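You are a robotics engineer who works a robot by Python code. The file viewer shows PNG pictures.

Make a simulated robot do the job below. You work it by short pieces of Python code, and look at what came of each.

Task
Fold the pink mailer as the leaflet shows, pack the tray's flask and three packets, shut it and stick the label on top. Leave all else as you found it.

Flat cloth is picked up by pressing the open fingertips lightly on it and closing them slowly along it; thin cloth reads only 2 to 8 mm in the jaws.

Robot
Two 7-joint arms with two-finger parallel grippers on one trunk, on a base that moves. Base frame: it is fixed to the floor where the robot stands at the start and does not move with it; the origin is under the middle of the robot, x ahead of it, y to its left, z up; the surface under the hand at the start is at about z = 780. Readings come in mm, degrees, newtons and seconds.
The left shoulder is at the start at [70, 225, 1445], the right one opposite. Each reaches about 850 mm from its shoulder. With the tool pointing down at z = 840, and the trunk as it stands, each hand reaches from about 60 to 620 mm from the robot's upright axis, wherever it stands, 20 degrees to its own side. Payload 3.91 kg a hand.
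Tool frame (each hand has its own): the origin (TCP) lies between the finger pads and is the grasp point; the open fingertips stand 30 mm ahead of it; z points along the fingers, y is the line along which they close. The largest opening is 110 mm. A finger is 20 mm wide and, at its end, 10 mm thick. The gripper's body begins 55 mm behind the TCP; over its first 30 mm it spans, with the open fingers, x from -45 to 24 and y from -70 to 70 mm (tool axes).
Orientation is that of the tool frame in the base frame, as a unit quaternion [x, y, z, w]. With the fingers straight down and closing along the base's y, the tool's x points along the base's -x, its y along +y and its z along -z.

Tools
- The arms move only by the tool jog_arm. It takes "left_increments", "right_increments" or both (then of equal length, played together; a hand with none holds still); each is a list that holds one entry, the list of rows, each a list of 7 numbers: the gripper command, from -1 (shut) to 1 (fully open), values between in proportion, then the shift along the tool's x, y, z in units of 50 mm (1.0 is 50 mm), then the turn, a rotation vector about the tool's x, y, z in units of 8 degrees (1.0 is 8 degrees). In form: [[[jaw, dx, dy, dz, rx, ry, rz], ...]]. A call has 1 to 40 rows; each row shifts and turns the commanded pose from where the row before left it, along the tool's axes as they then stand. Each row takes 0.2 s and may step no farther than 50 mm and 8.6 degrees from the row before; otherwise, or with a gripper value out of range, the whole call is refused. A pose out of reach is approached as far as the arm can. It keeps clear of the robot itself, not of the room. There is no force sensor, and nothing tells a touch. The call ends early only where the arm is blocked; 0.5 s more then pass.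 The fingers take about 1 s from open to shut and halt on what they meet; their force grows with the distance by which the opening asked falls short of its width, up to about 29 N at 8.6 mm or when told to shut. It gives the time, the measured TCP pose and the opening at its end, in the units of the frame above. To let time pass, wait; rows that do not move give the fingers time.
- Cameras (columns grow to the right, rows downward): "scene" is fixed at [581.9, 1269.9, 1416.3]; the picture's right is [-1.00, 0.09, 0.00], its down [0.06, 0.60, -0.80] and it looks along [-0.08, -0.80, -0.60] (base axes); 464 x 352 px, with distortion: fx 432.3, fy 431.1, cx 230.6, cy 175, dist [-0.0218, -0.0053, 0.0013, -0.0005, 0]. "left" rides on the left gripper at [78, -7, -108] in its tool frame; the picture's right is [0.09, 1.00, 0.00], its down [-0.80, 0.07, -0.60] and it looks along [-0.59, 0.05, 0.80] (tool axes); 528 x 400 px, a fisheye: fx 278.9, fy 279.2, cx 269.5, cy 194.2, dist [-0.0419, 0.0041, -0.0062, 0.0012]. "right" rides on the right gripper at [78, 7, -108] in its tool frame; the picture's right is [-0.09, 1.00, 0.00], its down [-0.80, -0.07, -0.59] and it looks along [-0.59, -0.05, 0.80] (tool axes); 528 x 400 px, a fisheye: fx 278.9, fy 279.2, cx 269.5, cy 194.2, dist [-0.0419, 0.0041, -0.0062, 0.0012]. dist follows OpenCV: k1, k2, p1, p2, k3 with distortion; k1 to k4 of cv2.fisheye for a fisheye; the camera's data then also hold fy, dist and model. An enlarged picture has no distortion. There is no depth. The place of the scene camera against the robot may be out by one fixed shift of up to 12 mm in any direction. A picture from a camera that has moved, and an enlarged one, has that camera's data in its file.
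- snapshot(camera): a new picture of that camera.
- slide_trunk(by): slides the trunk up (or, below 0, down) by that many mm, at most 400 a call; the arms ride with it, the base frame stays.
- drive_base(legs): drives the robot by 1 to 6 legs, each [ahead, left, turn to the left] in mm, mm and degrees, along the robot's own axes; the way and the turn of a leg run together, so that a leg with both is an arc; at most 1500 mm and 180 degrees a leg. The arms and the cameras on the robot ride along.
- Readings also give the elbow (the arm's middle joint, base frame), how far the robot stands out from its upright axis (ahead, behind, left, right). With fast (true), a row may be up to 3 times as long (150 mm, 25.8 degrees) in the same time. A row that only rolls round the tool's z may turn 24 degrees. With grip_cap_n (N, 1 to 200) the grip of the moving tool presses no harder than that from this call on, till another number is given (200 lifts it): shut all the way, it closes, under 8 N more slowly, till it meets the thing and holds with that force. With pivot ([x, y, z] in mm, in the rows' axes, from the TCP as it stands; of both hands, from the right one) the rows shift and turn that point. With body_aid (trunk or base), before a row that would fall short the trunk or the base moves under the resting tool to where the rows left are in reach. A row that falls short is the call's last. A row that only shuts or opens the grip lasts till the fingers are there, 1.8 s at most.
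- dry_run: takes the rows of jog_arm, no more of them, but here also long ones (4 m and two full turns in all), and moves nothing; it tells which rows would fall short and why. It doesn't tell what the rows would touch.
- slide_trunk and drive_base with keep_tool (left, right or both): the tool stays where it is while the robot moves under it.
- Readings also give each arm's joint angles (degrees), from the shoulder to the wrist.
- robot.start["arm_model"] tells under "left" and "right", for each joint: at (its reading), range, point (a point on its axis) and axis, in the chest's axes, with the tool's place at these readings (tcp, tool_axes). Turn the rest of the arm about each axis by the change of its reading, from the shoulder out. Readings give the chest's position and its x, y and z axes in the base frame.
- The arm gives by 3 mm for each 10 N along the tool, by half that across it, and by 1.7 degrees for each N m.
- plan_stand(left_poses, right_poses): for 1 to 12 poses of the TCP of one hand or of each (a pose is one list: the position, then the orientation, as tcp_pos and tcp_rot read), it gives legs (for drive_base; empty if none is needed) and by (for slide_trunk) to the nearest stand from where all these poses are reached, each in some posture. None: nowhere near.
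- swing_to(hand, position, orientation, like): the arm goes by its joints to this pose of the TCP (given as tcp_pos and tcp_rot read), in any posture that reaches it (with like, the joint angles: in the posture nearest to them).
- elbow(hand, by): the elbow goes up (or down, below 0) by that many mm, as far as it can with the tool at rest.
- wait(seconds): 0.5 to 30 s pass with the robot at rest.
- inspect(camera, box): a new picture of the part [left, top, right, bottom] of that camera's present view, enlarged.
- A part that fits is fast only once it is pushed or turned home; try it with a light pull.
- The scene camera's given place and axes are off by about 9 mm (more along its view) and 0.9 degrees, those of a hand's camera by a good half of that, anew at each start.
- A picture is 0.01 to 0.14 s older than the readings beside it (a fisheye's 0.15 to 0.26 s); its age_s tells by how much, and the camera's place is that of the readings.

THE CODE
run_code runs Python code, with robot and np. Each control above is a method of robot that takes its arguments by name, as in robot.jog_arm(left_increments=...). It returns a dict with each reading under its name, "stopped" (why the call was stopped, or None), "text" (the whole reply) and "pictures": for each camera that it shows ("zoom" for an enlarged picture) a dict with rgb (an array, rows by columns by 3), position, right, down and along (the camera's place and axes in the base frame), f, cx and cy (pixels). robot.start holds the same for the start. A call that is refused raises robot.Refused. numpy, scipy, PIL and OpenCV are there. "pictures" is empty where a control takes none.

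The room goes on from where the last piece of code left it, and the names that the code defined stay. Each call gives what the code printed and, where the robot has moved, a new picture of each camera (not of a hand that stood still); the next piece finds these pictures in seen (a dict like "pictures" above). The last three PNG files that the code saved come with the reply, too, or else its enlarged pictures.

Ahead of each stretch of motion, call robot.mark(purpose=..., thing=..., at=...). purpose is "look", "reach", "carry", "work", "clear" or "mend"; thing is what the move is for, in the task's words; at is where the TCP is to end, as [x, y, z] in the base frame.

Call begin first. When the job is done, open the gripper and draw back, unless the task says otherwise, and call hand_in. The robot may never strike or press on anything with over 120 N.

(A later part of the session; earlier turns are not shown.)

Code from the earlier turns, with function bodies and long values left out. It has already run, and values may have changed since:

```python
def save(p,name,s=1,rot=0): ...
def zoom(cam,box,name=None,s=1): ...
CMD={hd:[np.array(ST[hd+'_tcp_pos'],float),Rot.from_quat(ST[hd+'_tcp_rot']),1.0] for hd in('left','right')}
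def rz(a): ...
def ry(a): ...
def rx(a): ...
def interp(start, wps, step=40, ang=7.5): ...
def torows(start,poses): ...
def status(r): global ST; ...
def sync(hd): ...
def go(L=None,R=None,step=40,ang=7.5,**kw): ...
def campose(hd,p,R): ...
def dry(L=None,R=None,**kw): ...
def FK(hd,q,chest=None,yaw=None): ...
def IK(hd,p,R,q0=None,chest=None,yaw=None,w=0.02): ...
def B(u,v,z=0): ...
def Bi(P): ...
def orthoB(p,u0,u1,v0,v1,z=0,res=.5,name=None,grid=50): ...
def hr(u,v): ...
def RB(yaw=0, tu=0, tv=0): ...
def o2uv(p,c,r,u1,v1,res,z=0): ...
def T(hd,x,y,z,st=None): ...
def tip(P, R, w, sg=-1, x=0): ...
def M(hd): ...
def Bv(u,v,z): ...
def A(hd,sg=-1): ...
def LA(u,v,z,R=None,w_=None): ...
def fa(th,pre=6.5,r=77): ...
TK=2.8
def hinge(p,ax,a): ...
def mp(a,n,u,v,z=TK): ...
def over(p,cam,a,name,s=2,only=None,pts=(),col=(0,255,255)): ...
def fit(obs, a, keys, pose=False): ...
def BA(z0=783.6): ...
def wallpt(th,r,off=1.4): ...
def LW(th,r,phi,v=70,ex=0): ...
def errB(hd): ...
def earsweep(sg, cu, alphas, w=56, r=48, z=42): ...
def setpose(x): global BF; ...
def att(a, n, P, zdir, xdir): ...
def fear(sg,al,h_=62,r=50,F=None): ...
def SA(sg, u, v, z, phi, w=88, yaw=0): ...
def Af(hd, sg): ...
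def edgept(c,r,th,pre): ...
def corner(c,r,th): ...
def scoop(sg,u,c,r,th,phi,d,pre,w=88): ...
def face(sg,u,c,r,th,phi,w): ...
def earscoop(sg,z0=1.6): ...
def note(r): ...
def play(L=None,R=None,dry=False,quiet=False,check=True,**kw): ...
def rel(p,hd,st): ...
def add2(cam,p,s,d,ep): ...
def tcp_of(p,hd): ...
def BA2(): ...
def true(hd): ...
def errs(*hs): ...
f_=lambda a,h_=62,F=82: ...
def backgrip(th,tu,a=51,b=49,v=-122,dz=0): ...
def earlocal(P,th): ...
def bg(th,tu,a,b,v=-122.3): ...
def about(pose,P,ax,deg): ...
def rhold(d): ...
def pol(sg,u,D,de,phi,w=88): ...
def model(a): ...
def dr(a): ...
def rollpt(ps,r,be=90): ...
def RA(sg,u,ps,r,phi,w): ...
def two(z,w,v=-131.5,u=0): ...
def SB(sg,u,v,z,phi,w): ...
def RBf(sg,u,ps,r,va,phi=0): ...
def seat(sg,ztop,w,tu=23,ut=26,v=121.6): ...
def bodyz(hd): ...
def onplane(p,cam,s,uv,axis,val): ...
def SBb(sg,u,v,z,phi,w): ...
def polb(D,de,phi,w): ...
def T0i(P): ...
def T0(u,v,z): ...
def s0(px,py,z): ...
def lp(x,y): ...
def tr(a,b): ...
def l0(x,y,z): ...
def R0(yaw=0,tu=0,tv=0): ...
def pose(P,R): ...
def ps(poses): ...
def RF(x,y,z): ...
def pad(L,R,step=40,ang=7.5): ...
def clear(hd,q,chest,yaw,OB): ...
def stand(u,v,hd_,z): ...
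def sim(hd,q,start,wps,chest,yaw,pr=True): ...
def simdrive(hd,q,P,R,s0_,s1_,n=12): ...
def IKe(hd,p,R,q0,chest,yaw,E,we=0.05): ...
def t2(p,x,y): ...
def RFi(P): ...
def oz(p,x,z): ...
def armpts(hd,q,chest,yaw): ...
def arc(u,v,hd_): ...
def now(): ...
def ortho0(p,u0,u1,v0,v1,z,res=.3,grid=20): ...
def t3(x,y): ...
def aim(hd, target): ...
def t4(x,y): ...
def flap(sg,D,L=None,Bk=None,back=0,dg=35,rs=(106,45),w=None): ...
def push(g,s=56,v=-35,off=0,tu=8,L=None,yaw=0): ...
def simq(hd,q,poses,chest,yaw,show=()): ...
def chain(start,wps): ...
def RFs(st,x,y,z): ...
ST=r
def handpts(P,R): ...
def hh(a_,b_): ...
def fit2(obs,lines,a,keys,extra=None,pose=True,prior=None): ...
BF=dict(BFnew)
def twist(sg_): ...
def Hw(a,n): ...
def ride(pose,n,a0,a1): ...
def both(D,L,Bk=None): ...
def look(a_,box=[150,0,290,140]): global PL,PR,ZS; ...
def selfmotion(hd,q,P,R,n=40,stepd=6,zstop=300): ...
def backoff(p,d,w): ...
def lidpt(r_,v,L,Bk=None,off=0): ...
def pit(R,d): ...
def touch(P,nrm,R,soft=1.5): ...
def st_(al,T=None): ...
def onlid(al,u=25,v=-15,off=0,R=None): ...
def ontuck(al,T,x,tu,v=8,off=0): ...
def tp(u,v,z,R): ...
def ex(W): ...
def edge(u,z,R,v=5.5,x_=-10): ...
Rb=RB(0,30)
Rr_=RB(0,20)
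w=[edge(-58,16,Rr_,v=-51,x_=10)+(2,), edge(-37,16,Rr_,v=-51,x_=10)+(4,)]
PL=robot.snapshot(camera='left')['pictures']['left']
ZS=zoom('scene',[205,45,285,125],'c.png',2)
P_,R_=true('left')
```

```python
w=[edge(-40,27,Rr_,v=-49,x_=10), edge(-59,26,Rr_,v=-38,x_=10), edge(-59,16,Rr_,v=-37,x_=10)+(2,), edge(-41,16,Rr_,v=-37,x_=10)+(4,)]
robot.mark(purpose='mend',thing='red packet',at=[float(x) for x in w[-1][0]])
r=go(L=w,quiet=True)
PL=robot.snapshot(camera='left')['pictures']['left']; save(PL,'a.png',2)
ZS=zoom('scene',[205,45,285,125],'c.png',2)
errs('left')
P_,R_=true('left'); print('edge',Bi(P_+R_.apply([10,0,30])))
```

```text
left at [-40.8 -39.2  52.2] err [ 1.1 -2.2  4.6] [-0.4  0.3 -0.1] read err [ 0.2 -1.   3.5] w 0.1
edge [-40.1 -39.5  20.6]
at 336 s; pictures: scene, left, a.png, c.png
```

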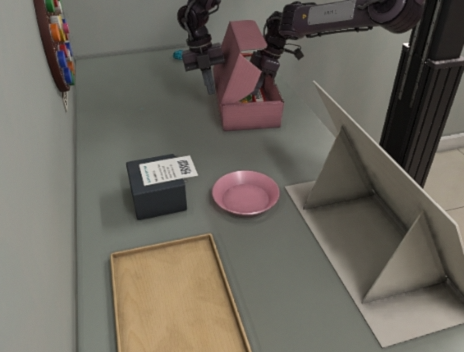

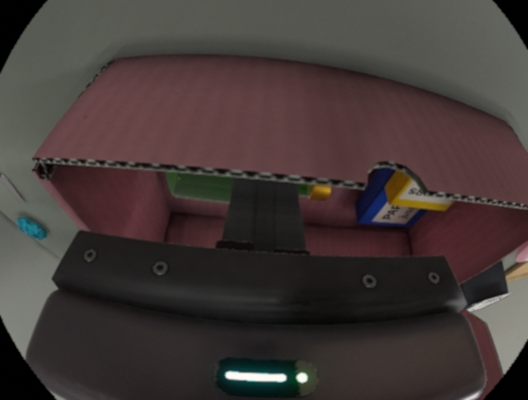

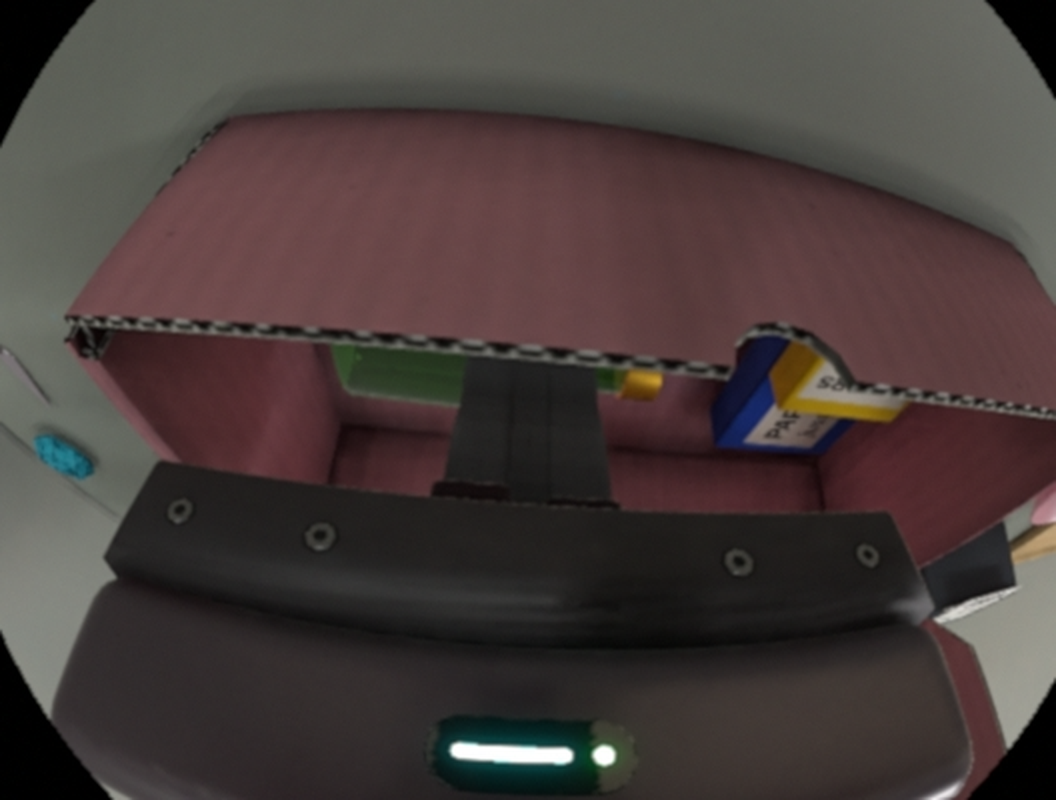

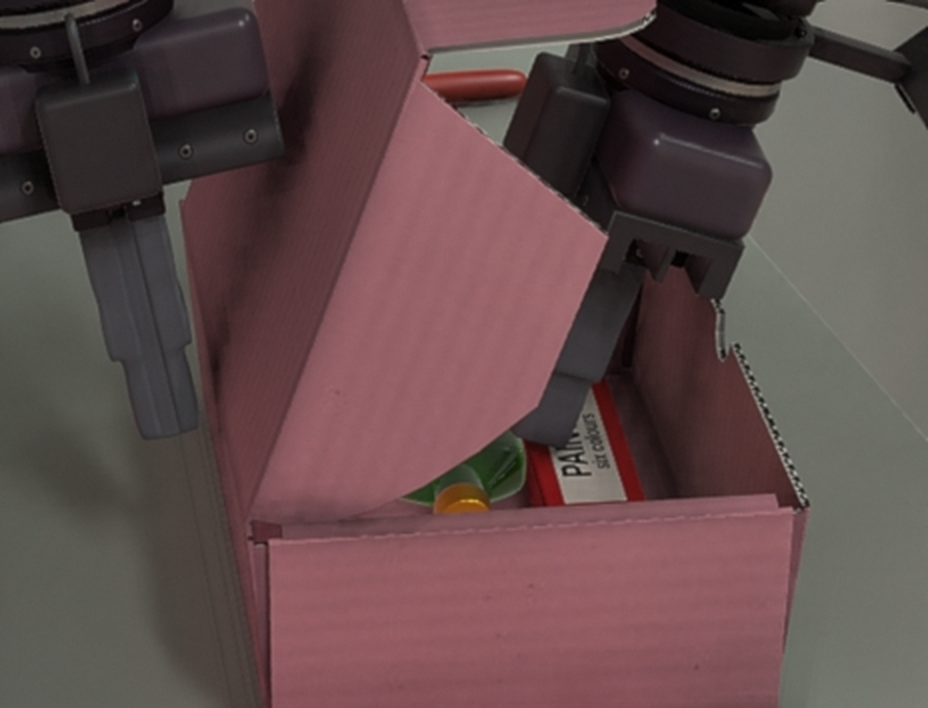

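```python
ZS=zoom('scene',[190,5,290,105])
over(ZS,'scene',st_(68,60),'c.png',2,only=['F','B','Sl','T','L','Dl'])
for al,T in [(68,60),(67,62)]:
    a_=st_(al,T); print(al,T,'crease',mp(a_,'T',312,0,0).round(1),'x48',mp(a_,'T',360,0,0).round(1),'tip',mp(a_,'T',383,0,0).round(1))
def roll(al,T,tu,x0=28,v=4,off=0):
    Hm=model(st_(al,T))['T'][0]; R=RB(0,tu); n=-Hm[:3,2]; Rb_=rz(-BF['TH'])*R
    up=Rb_.apply([-10,0,30]); lo=Rb_.apply([10,0,30])
    if lo@n<up@n: P=(Hm@[312+x0+20,v,-off,1])[:3]-lo
    else: P=(Hm@[312+x0,v,-off,1])[:3]-up
    return (B(*P),R,-1)
seq=[(68,60,26),(56,67,26),(45,72,27),(38,83,30),(31,94,33),(29.3,103,35),(25.5,104,35),(21.5,103,33),(18,100,28),(15.5,96,22)]
W_=[roll(*s) for s in seq]
for s,w in zip(seq,W_):
    a_=st_(s[0],s[1]); print(s,'lo edge',Bi(w[0]+w[1].apply([10,0,30])).round(1),'tuck tip out',mp(a_,'T',383,0,0).round(1))
out=[edge(-44,30,Rr_,v=-35,x_=10),edge(-82,126,Rr_,v=-10,x_=10),edge(-86,215,RB(0,24),v=0,x_=10),edge(-60,250,RB(0,26),v=4,x_=10),roll(68,60,26,off=12)]
sim('left',ST['left_joint angles'],CMD['left'],out+W_,*now())
print(hh(out+W_,[CMD['right']]))
```

```text
68 60 crease [ 29.8   0.  224.1] x48 [-17.7   0.  230.8] tip [-40.5   0.  234. ]
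67 62 crease [ 27.3   0.  223. ] x48 [-20.5   0.  227.2] tip [-43.4   0.  229.2]
(68, 60, 26) lo edge [-17.7   4.  230.8] tuck tip out [-40.5   0.  234. ]
(56, 67, 26) lo edge [-46.3   4.  199.7] tuck tip out [-68.8   0.  195.3]
(45, 72, 27) lo edge [-65.1   4.  168.1] tuck tip out [-85.6   0.  157.7]
(38, 83, 30) lo edge [-72.3   4.  145.7] tuck tip out [-85.4   0.  125.3]
(31, 94, 33) lo edge [-75.6   4.  123.8] tuck tip out [-78.4   0.   96.4]
(29.3, 103, 35) lo edge [-72.8   4.  117.1] tuck tip out [-68.5   0.   87.3]
(25.5, 104, 35) lo edge [-75.3   4.  107.3] tuck tip out [-67.4   0.   76.7]
(21.5, 103, 33) lo edge [-78.5   4.   97.7] tuck tip out [-68.1   0.   66. ]
(18, 100, 28) lo edge [-82.4   4.   90.3] tuck tip out [-70.7   0.   57.1]
(15.5, 96, 22) lo edge [-85.9   4.   85.8] tuck tip out [-74.4   0.   50.9]
[-163.  -35.   61.] q [ 28.   3. -74.  69. -22. -63.  86.] err 0.0 elb [-362.  284.  358.] board 207/0 lid 179/4
[-197.   -5.  157.] q [ 17.  10. -60.  96. -33. -81.  85.] err 0.0 elb [-409.  323.  340.] board 207/0 lid 193/4
[-202.    6.  246.] q [ 11.   8. -51. 111. -36. -94.  79.] err 0.0 elb [-439.  313.  330.] board 233/0 lid 228/4
[-176.    7.  281.] q [ 12.   4. -47. 112. -37. -97.  75.] err 0.0 elb [-433.  293.  330.] board 248/0 lid 223/2
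[-133.    0.  274.] q [ 17.   2. -44. 103. -37. -93.  73.] err 0.0 elb [-408.  281.  338.] board 235/0 lid 179/2
[-134.    0.  262.] q [ 17.   4. -46. 102. -36. -91.  74.] err 0.0 elb [-405.  290.  339.] board 231/0 lid 178/2
[-163.    5.  231.] q [ 17.  10. -53. 104. -34. -88.  80.] err 0.0 elb [-409.  320.  340.] board 227/0 lid 190/4
[-182.    7.  199.] q [ 21.  15. -63. 104. -29. -83.  85.] err 0.0 elb [-395.  348.  350.] board 216/0 lid 220/4
[-191.    9.  176.] q [ 28.  20. -76. 103. -22. -78.  91.] err 0.0 elb [-367.  368.  369.] board 200/1 lid 231/4
[-196.    9.  154.] q [ 36.  21. -89. 101. -14. -75.  95.] err 0.0 elb [-341.  374.  388.] board 187/0 lid 238/4
[-194.    9.  147.] q [ 39.  20. -95. 100. -10. -74.  96.] err 0.0 elb [-327.  372.  398.] board 181/0 lid 238/4
[-196.   10.  137.] q [ 40.  20. -97.  99.  -8. -73.  97.] err 0.0 elb [-325.  370.  399.] board 180/0 lid 239/2
[-198.   10.  128.] q [ 37.  20. -94.  97. -10. -72.  96.] err 0.0 elb [-333.  369.  391.] board 183/0 lid 238/4
[-199.   10.  121.] q [ 31.  19. -84.  95. -18. -72.  94.] err 0.0 elb [-357.  364.  374.] board 192/1 lid 232/4
[-200.   10.  117.] q [ 24.  16. -72.  93. -28. -73.  91.] err 0.0 elb [-384.  350.  355.] board 205/1 lid 224/4
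[73, 121, 138, 119, 75, 73, 96, 108, 113, 118, 116, 121, 127, 129, 122]
at 336 s; pictures: c.png
```

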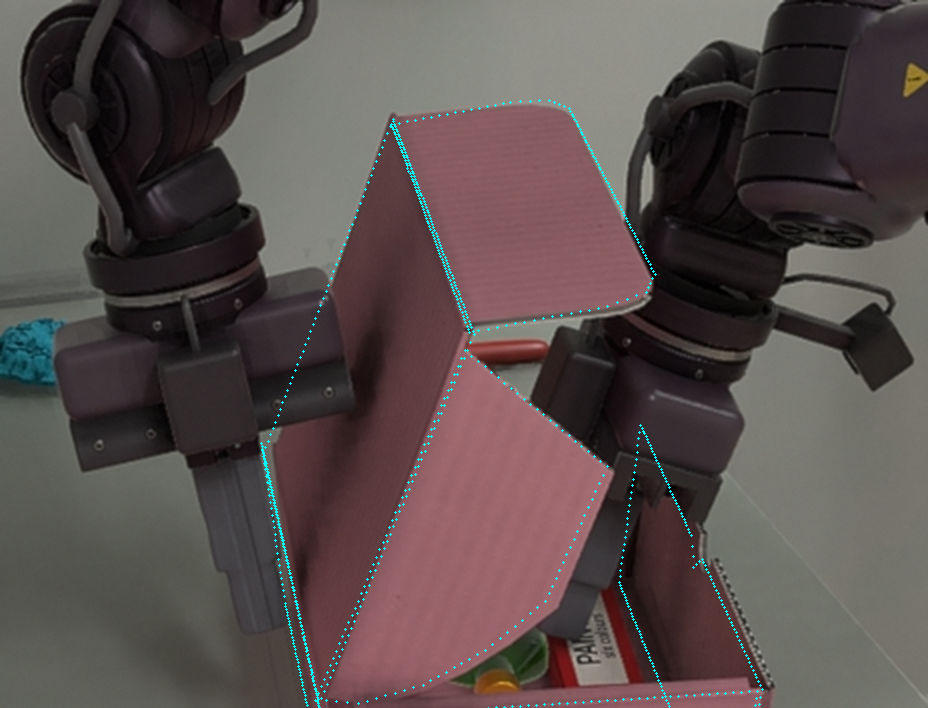

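```python
w=[edge(-45,32,Rr_,v=-35,x_=10),edge(-82,126,Rr_,v=-12,x_=10),edge(-84,212,RB(0,24),v=0,x_=10),edge(-58,247,RB(0,26),v=3,x_=10),roll(68.5,63,26,v=3,off=12)]
robot.mark(purpose='reach',thing="lid's front tuck",at=[float(x) for x in w[-1][0]])
r=go(L=w,step=40,quiet=True)
w=[roll(68.5,63,26,v=3,off=1)+(1,),roll(62,65,26,v=3)+(2,),roll(56,67,26,v=3)+(2,),roll(50,70,26,v=3)+(2,),roll(45,72,27,v=3)+(2,)]
robot.mark(purpose='work',thing='lid',at=[float(x) for x in w[-1][0]])
r=go(L=w,quiet=True)
look(st_(45,72),[170,10,290,130]); errs()
```

```text
left at [-69.    5.1 201.9] err [0.8 2.1 2.5] [-0.   0.3 -0.1] read err [0.7 3.3 1.9] w 0.1
right at [104.8   3.9  87.9] err [1.1 2.1 2.7] [-0.1  0.3 -0. ] read err [-1.5  1.8  1.9] w 0.1
at 341 s; pictures: scene, left, z1.png, z2.png, z3.png
```

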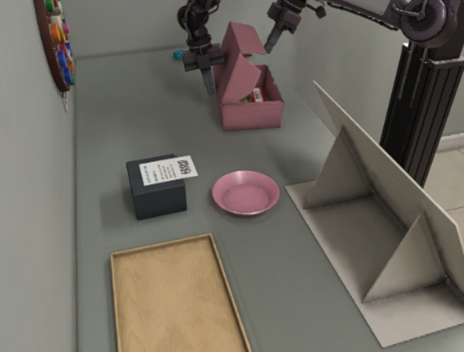

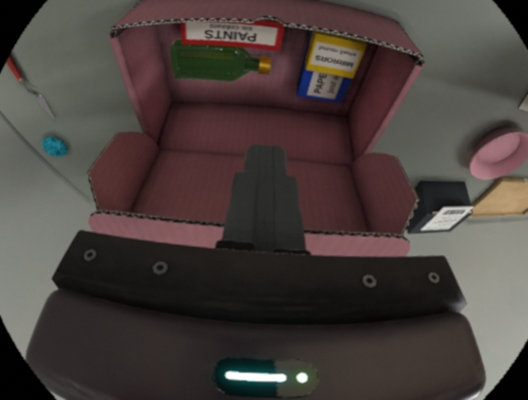

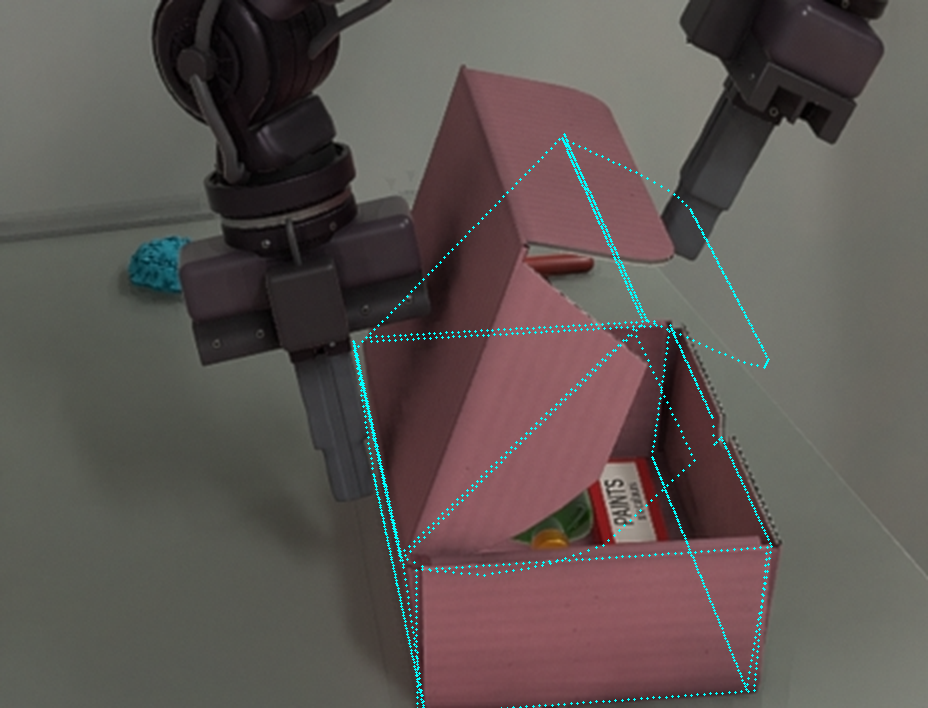

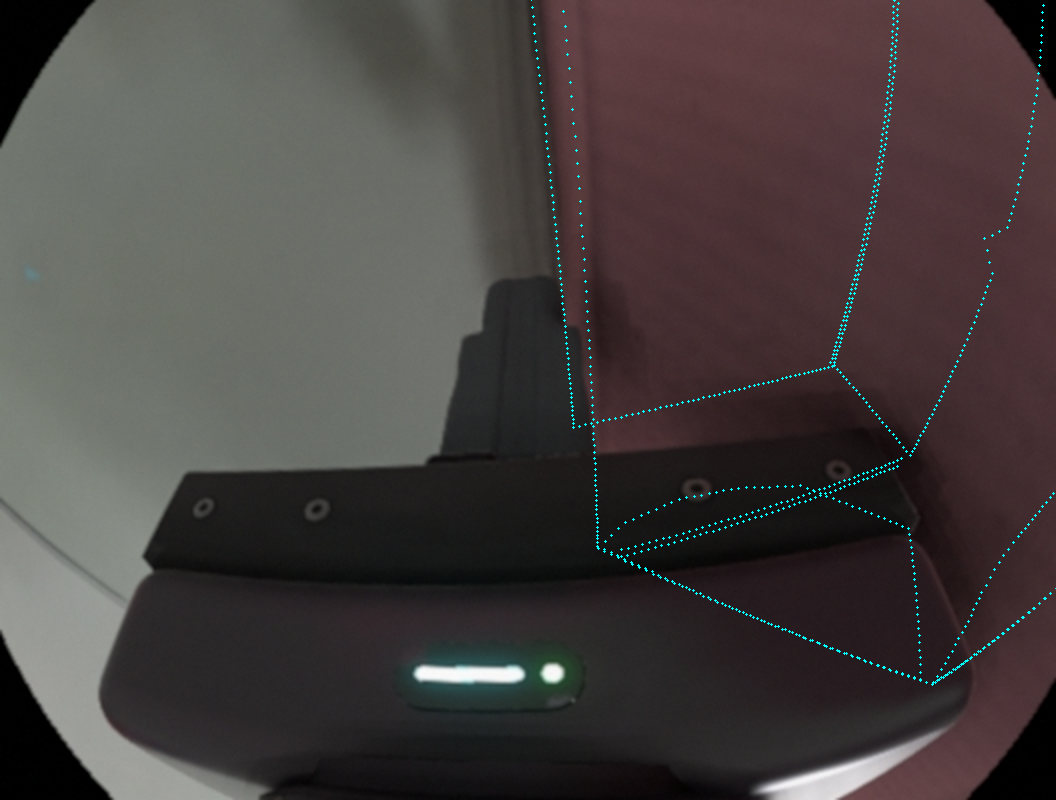

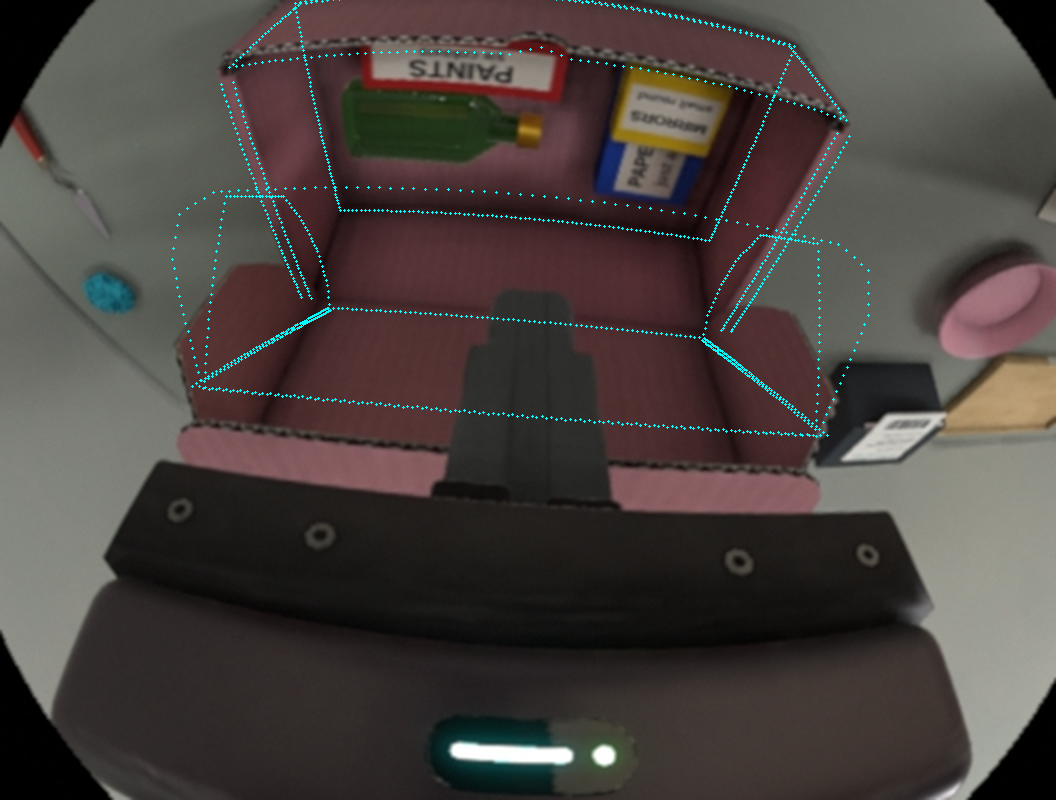

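```python
Z3=zoom('left',[85,100,185,200],'a.png',2);Z4=zoom('left',[330,120,430,220],'b.png',2)
ZS2=zoom('scene',[215,75,265,125],'c.png',2)
```

```text
at 341 s; pictures: a.png, b.png, c.png
```

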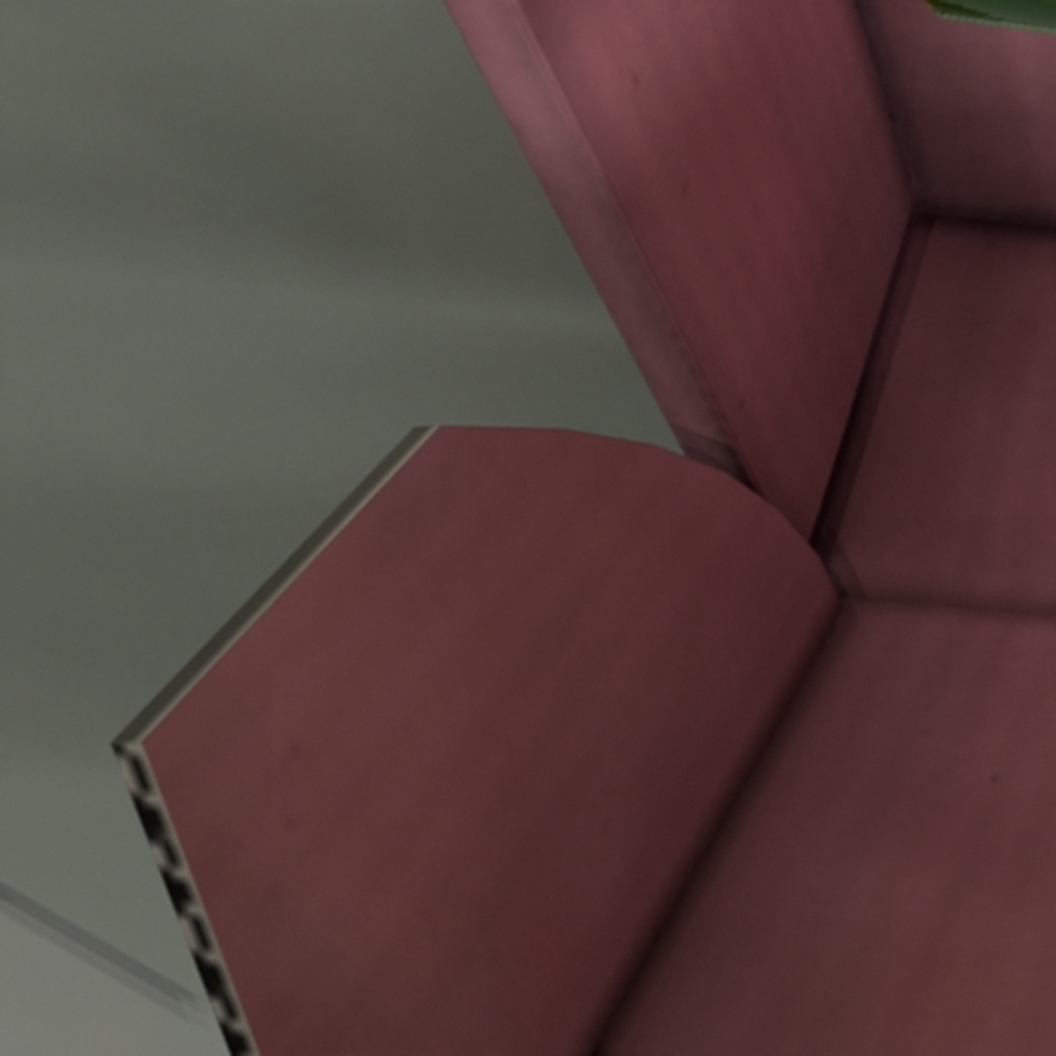

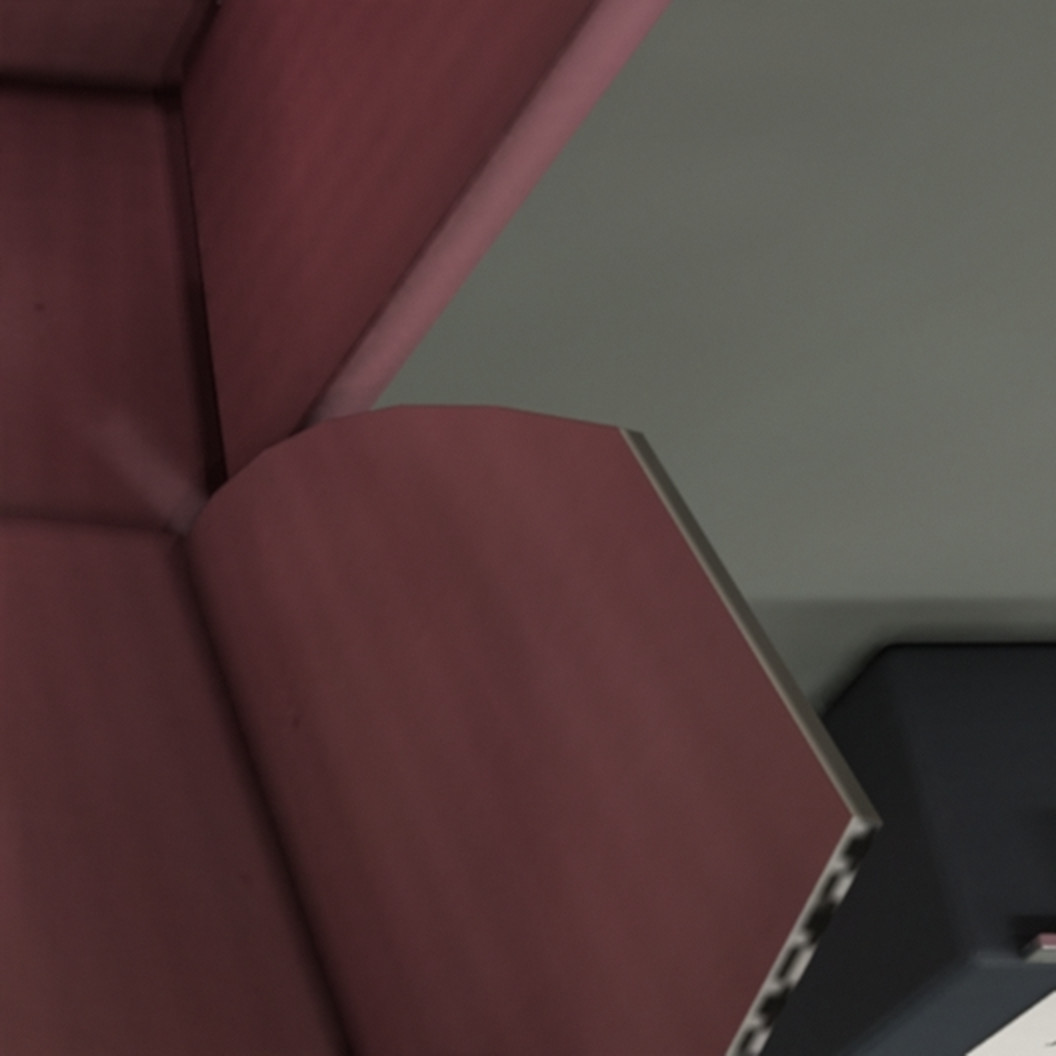

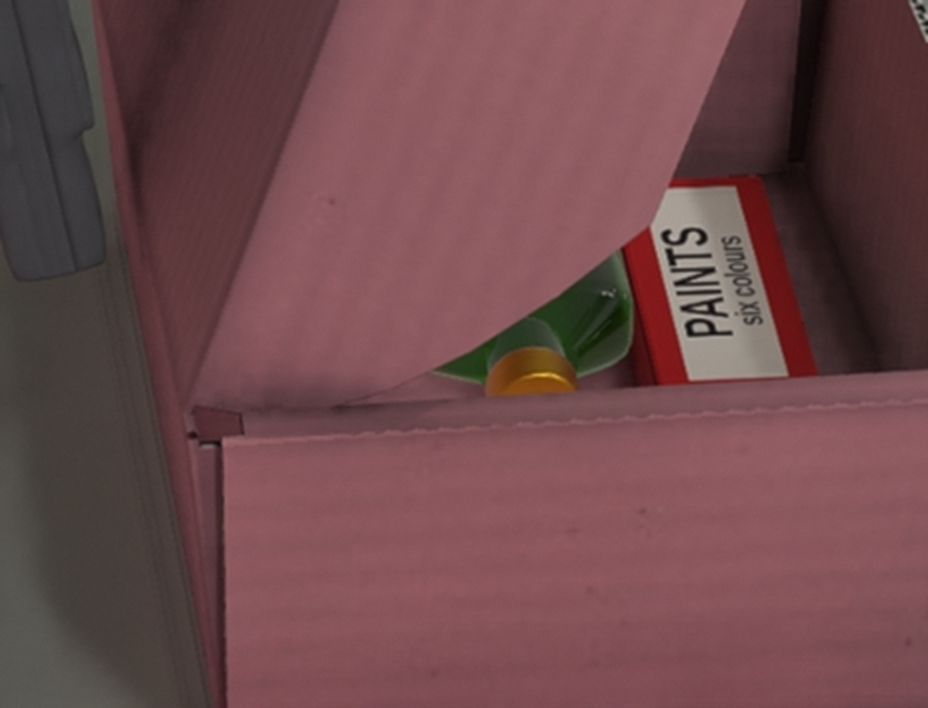

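```python
ZS=zoom('scene',[190,5,290,105])
over(ZS,'scene',st_(67,77),'c.png',2,only=['F','B','Sl','T','L','Dl'])
over(PL,'left',st_(67,77),'a.png',2,only=['F','B','T','L','Dl','Dr'])
def corner(al,tu,v=3,press=0,du=0,a0=None):
    a_=st_(al,78); Hm=model(a_)['T'][0]; P=(Hm@[312+1,v,0,1])[:3]; R=RB(0,tu)
    return tp(P[0]+du,v,P[2]-press,R)
for al in (67,60,50,40,36): print(al,Bi(corner(al,12)[0]+RB(0,12).apply([0,0,30])).round(1))
print(hh([corner(67,12,press=-12),corner(67,12),corner(60,12)],[CMD['right']]))
sim('left',ST['left_joint angles'],CMD['left'],[edge(-72,215,RB(0,22),v=3,x_=10),corner(67,12,press=-12),corner(50,14),corner(36,22)],*now())
```

```text
67 [ 25.9   3.  222.8]
60 [  8.9   3.  214.3]
50 [-13.3   3.  198.6]
40 [-32.5   3.  179.2]
36 [-39.1   3.  170.6]
[40, 37, 53]
[-186.    7.  246.] q [ 10.   5. -47. 108. -35. -95.  73.] err 0.0 elb [-441.  297.  327.] board 233/0 lid 221/4
[-94.  -7. 264.] q [  19.  -13.  -30.   87.  -35. -101.   57.] err 0.0 elb [-394.  208.  352.] board 259/0 lid 120/4
[-133.   -1.  227.] q [ 13.  -6. -37.  93. -35. -96.  63.] err 0.0 elb [-422.  244.  334.] board 259/0 lid 137/4
[-163.    4.  198.] q [ 16.   8. -53.  99. -29. -86.  74.] err 0.0 elb [-415.  314.  335.] board 230/1 lid 175/4
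at 341 s; pictures: c.png, a.png
```

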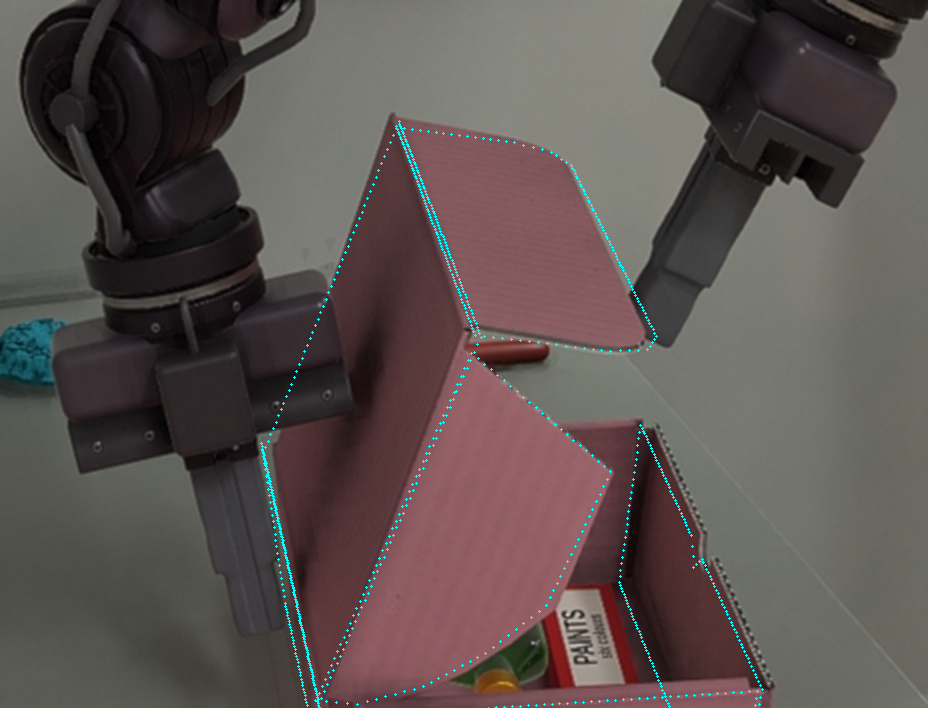

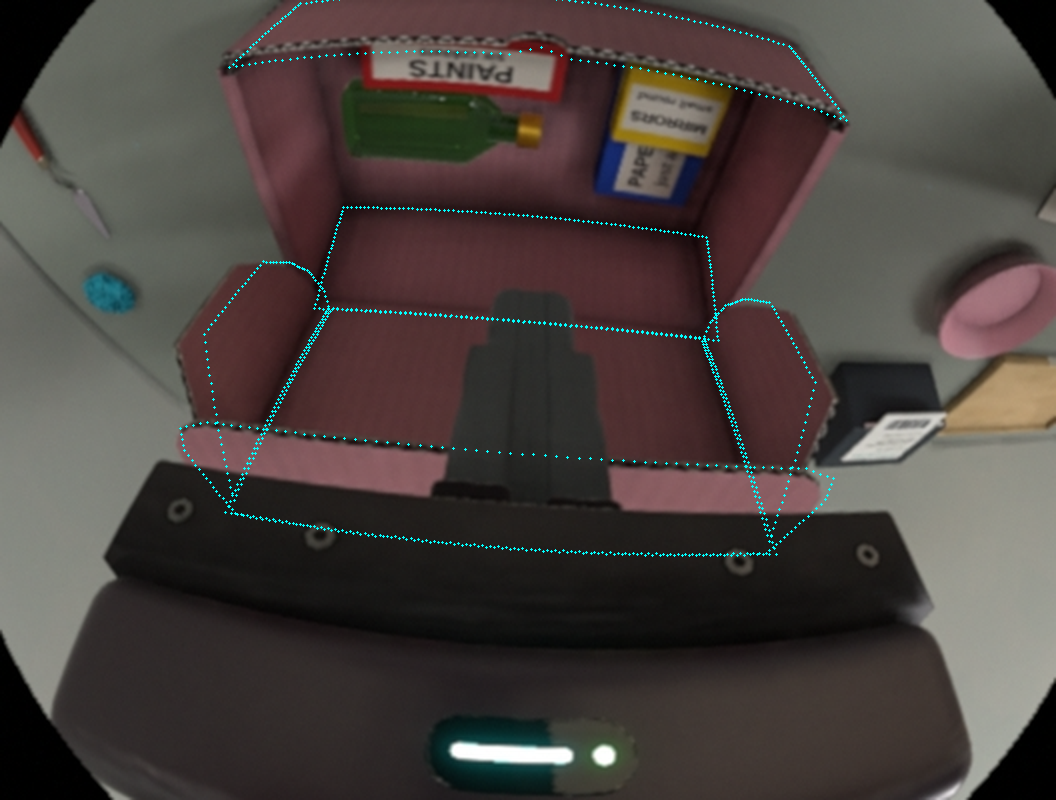

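```python
a_=st_(68.3,77)
for n in ('Dl','Dr','L','Rl','Rr','Il','Ir'):
    if n in model(a_): print(n,np.round(model(a_)[n][1],1).tolist())
print(TK)
```

```text
Dl [[158.5, 114.0], [162.0, 130.0], [177.0, 151.0], [198.0, 168.0], [224.0, 182.0], [281.0, 182.0], [305.0, 115.0]]
Dr [[158.5, -114.0], [162.0, -130.0], [177.0, -151.0], [198.0, -168.0], [224.0, -182.0], [281.0, -182.0], [305.0, -115.0]]
L [[157.5, -114.0], [312.0, -114.0], [312.0, 114.0], [157.5, 114.0]]
Rl [[-76.5, 204.0], [-76.5, 210.5], [76.5, 210.5], [76.5, 204.0]]
Rr [[-76.5, -204.0], [-76.5, -210.5], [76.5, -210.5], [76.5, -204.0]]
Il [[-76.5, 210.5], [-73.5, 284.5], [73.5, 284.5], [76.5, 210.5]]
Ir [[-76.5, -210.5], [-73.5, -284.5], [73.5, -284.5], [76.5, -210.5]]
2.8
at 341 s; pictures: none, as the robot has not moved
```

```python
a_=st_(68.3,77)
obs=[(Z3,'left',2,(437,428),'Dr',224,-182),(Z3,'left',2,(145,743),'Dr',281,-182),(Z3,'left',2,(843,598),'L',159,-112.6),(Z4,'left',2,(622,430),'Dl',224,182),(Z4,'left',2,(853,820),'Dl',281,182),(Z4,'left',2,(182,530),'L',159,112.6)]
lines=[(Z3,'left',2,[(800,665),(600,1050)],'L',(160,-112.6),(310,-112.6)),(Z4,'left',2,[(205,610),(350,1050)],'L',(160,112.6),(310,112.6))]
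x=fit2(obs,lines,a_,['Dr','Dl','L'])
b_=dict(a_,Dr=x[0],Dl=x[1],L=x[2])
for n,s in (('Dr',-1),('Dl',1)):
    print(n,[ (rz(x[-1]).apply(mp(b_,n,u,v*s,0))+[x[-3],x[-2],0]).round(1).tolist() for u,v in [(158.5,114),(162,130),(177,151),(198,168),(224,182),(281,182)]])
for nm,p,uv in [('R rim inner',Z3,(740,460)),('R rim inner',Z3,(600,170)),('R rim outer',Z3,(680,450)),('R rim outer',Z3,(510,130)),('L rim inner',Z4,(315,412)),('L rim inner',Z4,(520,120)),('L rim outer',Z4,(375,405)),('L rim outer',Z4,(600,90))]:
    print(nm,onplane(p,'left',2,uv,2,79.5).round(1))
over(Z3,'left',b_,'a.png',2,only=['Dr','L','Rr']); over(Z4,'left',b_,'b.png',2,only=['Dl','L','Rl'])
```

```text
{'Dr': 81.2, 'Dl': 81.1, 'L': 25.6, 'du': -6.9, 'dv': -2.2, 'dth': -0.7} res [ 7. -8. -6.  6.  4.  1. -4. -9.  4.  6. -4.  4.  7. -4. -2. -1.]
Dr [[79.1, -118.6, 80.4], [63.0, -120.8, 78.5], [38.4, -123.8, 85.8], [15.6, -126.1, 100.0], [-6.1, -128.0, 119.9], [-25.1, -127.7, 173.7]]
Dl [[81.8, 112.2, 80.5], [65.8, 114.8, 78.5], [41.2, 118.4, 85.8], [18.5, 121.3, 100.0], [-3.2, 123.7, 119.9], [-22.1, 123.9, 173.7]]
R rim inner [  47.  -122.2   79.5]
R rim inner [  -4.7 -121.1   79.5]
R rim outer [  46.  -130.1   79.5]
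R rim outer [  -9.5 -129.4   79.5]
L rim inner [ 51.3 117.4  79.5]
L rim inner [ -2.4 118.1  79.5]
L rim outer [ 48.7 124.2  79.5]
L rim outer [ -7.8 124.2  79.5]
at 341 s; pictures: a.png, b.png
```

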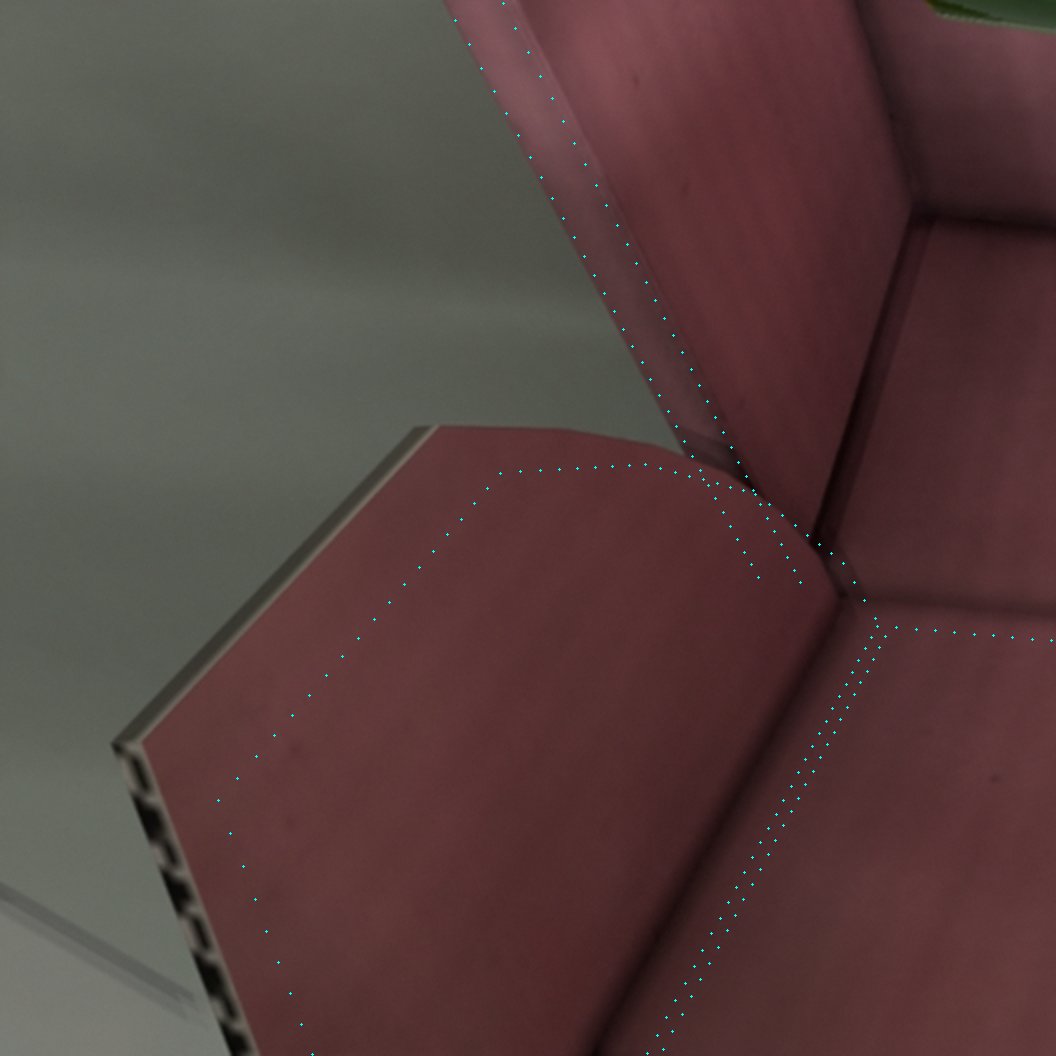

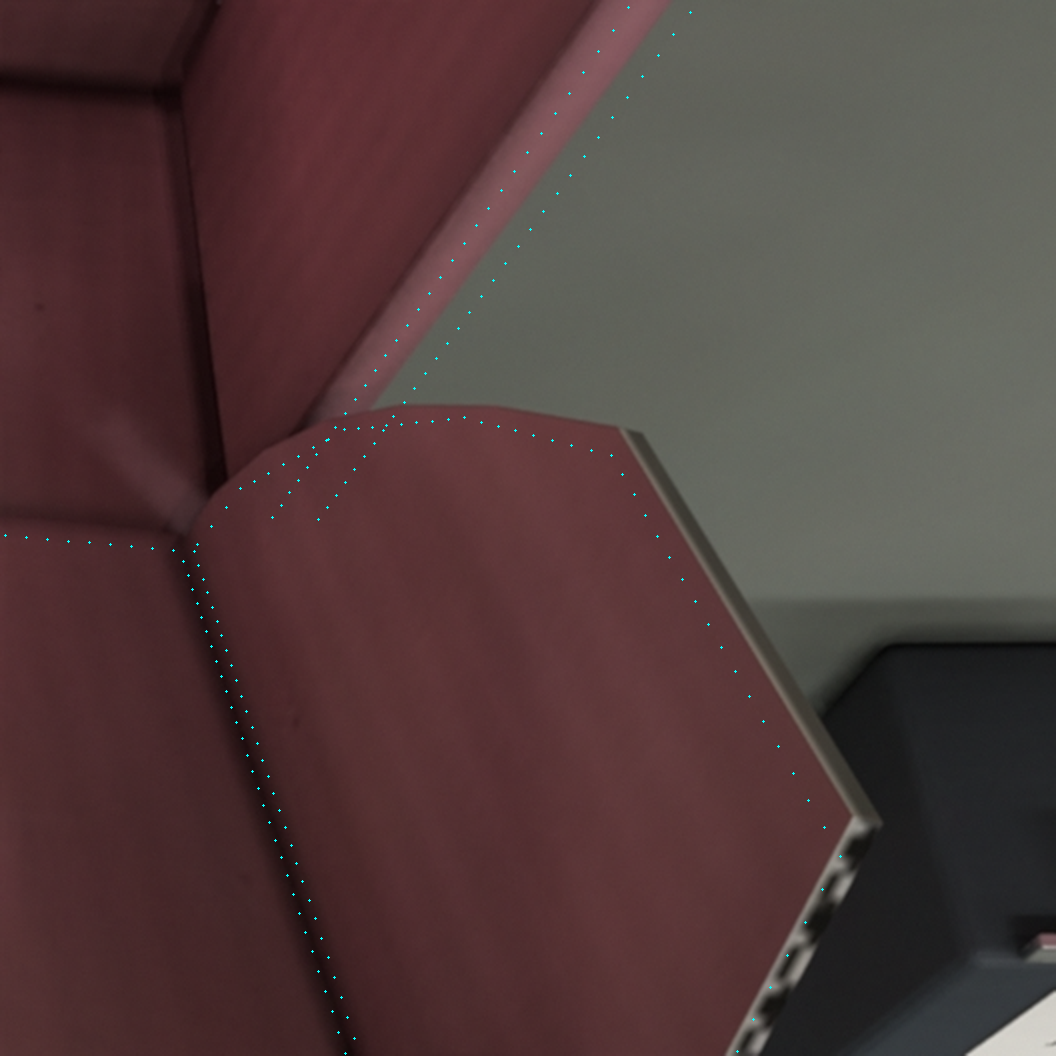

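```python
w=[edge(-70,212,RB(0,23),v=2,x_=10),edge(-35,238,RB(0,18),v=2,x_=10),corner(68.3,15,v=1,press=-10,du=-1)]
robot.mark(purpose='mend',thing='lid',at=[float(x) for x in corner(60,15,v=1,press=4)[0]])
r=go(L=w,step=40,quiet=True)
w=[corner(68.3,15,v=1,press=3,du=-1)+(2,),corner(64,15,v=1,press=4,du=-1)+(2,),corner(60,15,v=1,press=4,du=-1)+(2,)]
r=go(L=w,quiet=True)
look(st_(60,77),[170,10,290,130]); errs()
```

```text
Traceback (most recent call last):
  File "code219", line 3, in <module>
    r=go(L=w,step=40,quiet=True)
  File "code7", line 55, in go
    return play(interp(CMD['left'],L,step,ang) if L else None,interp(CMD['right'],R,step,ang) if R else None,**kw)
  File "code50", line 10, in play
    if 'every row' not in d['text']: raise RuntimeError('NOT MOVED: '+d['text'])
                                     ^^^^^^^^^^^^^^^^^^^^^^^^^^^^^^^^^^^^^^^^^^^
RuntimeError: NOT MOVED: left hand would fall short: row 6 (row 6: the arm would meet the other arm; short by 18.0 mm and 1.0 degrees; the last pose is in reach with the trunk moved by -200.0 mm; with body_aid the robot looks for a place from which the rows are in reach)
at 341 s; pictures: scene
```

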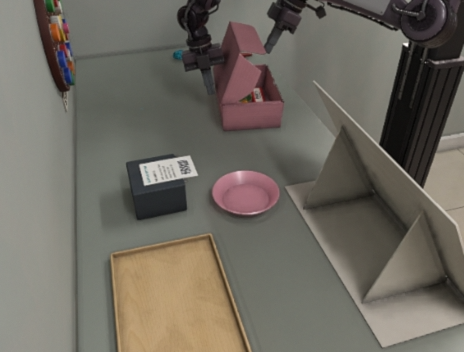

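```python
def corner(al,tu,v=3,press=0,du=0,tv=0):
    Hm=model(st_(al,78))['T'][0]; P=(Hm@[312+1,v,0,1])[:3]; R=RB(0,tu,tv)
    return tp(P[0]+du,v,P[2]-press+10*abs(np.sin(np.radians(tv))),R)
for tu,v,tv in [(15,25,0),(15,25,-10),(15,15,-15),(20,20,-10),(24,2,0),(20,10,-5)]:
    w=[edge(-70,212,RB(0,23),v=5,x_=10),edge(-35,238,RB(0,tu+2,tv/2),v=v,x_=10),corner(68.3,tu,v,-10,-1,tv),corner(68.3,tu,v,3,-1,tv),corner(60,tu,v,4,-1,tv)]
    print(tu,v,tv,dry(L=w)['text'][:140],hh(w[2:],[CMD['right']]))
```

```text
15 25 0 left hand would fall short: row 6 (row 6: the arm would meet the other arm; short by 8.0 mm and 0.0 degrees; another posture of the arm reac [38, 34, 54]
15 25 -10 every row is in reach [42, 36, 54]
15 15 -15 every row is in reach [38, 37, 53]
20 20 -10 every row is in reach [41, 36, 54]
24 2 0 every row is in reach [37, 34, 53]
20 10 -5 every row is in reach [38, 36, 54]
at 341 s; pictures: scene
```

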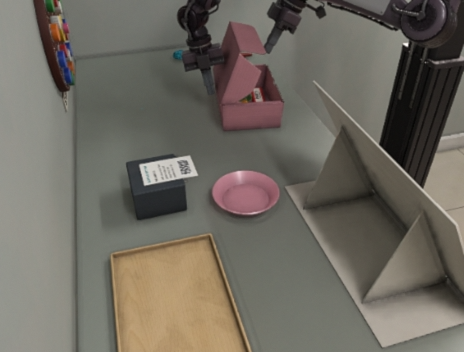

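```python
tu,v,tv=20,8,-5
w=[edge(-70,212,RB(0,23),v=5,x_=10),edge(-35,238,RB(0,22,-3),v=v,x_=10),corner(68.3,tu,v,-13,3,tv)]
w2=[corner(68.3,tu,v,0,3,tv)+(2,),corner(64,tu,v,1,3,tv)+(2,),corner(60,tu,v,1,3,tv)+(2,)]
print([Bi(x[0]+x[1].apply([10,0,30])).round(1) for x in w[2:]+w2])
robot.mark(purpose='mend',thing='lid',at=[float(x) for x in w2[-1][0]])
r=go(L=w+w2,step=40,quiet=True)
look(st_(60,77),[170,10,290,130]); errs()
```

```text
[array([ 22.8,   7.7, 234.7]), array([ 22.8,   7.7, 221.7]), array([ 12.1,   7.7, 215.9]), array([  2.5,   7.7, 210.7])]
Traceback (most recent call last):
  File "code221", line 6, in <module>
    r=go(L=w+w2,step=40,quiet=True)
  File "code7", line 55, in go
    return play(interp(CMD['left'],L,step,ang) if L else None,interp(CMD['right'],R,step,ang) if R else None,**kw)
  File "code50", line 10, in play
    if 'every row' not in d['text']: raise RuntimeError('NOT MOVED: '+d['text'])
                                     ^^^^^^^^^^^^^^^^^^^^^^^^^^^^^^^^^^^^^^^^^^^
RuntimeError: NOT MOVED: left hand would fall short: row 6 (row 6: the arm would meet the robot's body; short by 10.0 mm and 0.0 degrees; another posture of the arm reaches the last pose; with body_aid the robot looks for a place from which the rows are in reach)
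at 341 s; pictures: scene
```

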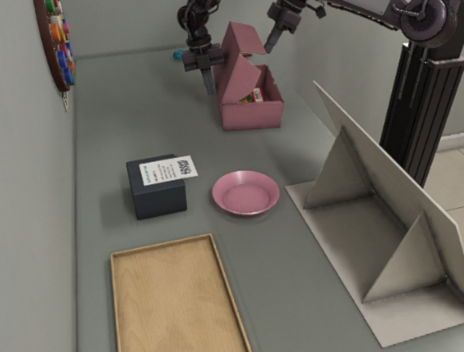

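```python
for tu,v,tv in [(20,15,-10),(20,20,-10),(20,20,-13),(20,25,-15)]:
    w=[edge(-70,212,RB(0,23,-3),v=8,x_=10),edge(-35,238,RB(0,22,tv*.7),v=v,x_=10),corner(68.3,tu,v,-13,3,tv)]
    w2=[corner(68.3,tu,v,0,3,tv)+(2,),corner(64,tu,v,1,3,tv)+(2,),corner(60,tu,v,1,3,tv)+(2,)]
    t=dry(L=w+w2)['text']; print(tu,v,tv,t[:120])
    if 'every row' in t: break
print([Bi(x[0]+x[1].apply([10,10,30])).round(1) for x in w[2:]+w2])
robot.mark(purpose='mend',thing='lid',at=[float(x) for x in w2[-1][0]])
r=go(L=w+w2,step=40,quiet=True)
look(st_(60,77),[170,10,290,130]); errs()
```

```text
20 15 -10 every row is in reach
[array([ 22.8,  24.3, 233.8]), array([ 22.8,  24.3, 220.8]), array([ 12.1,  24.3, 215. ]), array([  2.5,  24.3, 209.9])]
left at [  3.6  19.6 247.3] err [ 2.  -0.3  4.5] [-0.3 -0.5  0. ] read err [1.5 0.7 5.7] w 0.1
right at [104.7   3.8  88. ] err [0.9 2.  2.7] [-0.1  0.3 -0. ] read err [-1.7  1.7  2. ] w 0.1
at 344 s; pictures: scene, left, z1.png, z2.png, z3.png
```

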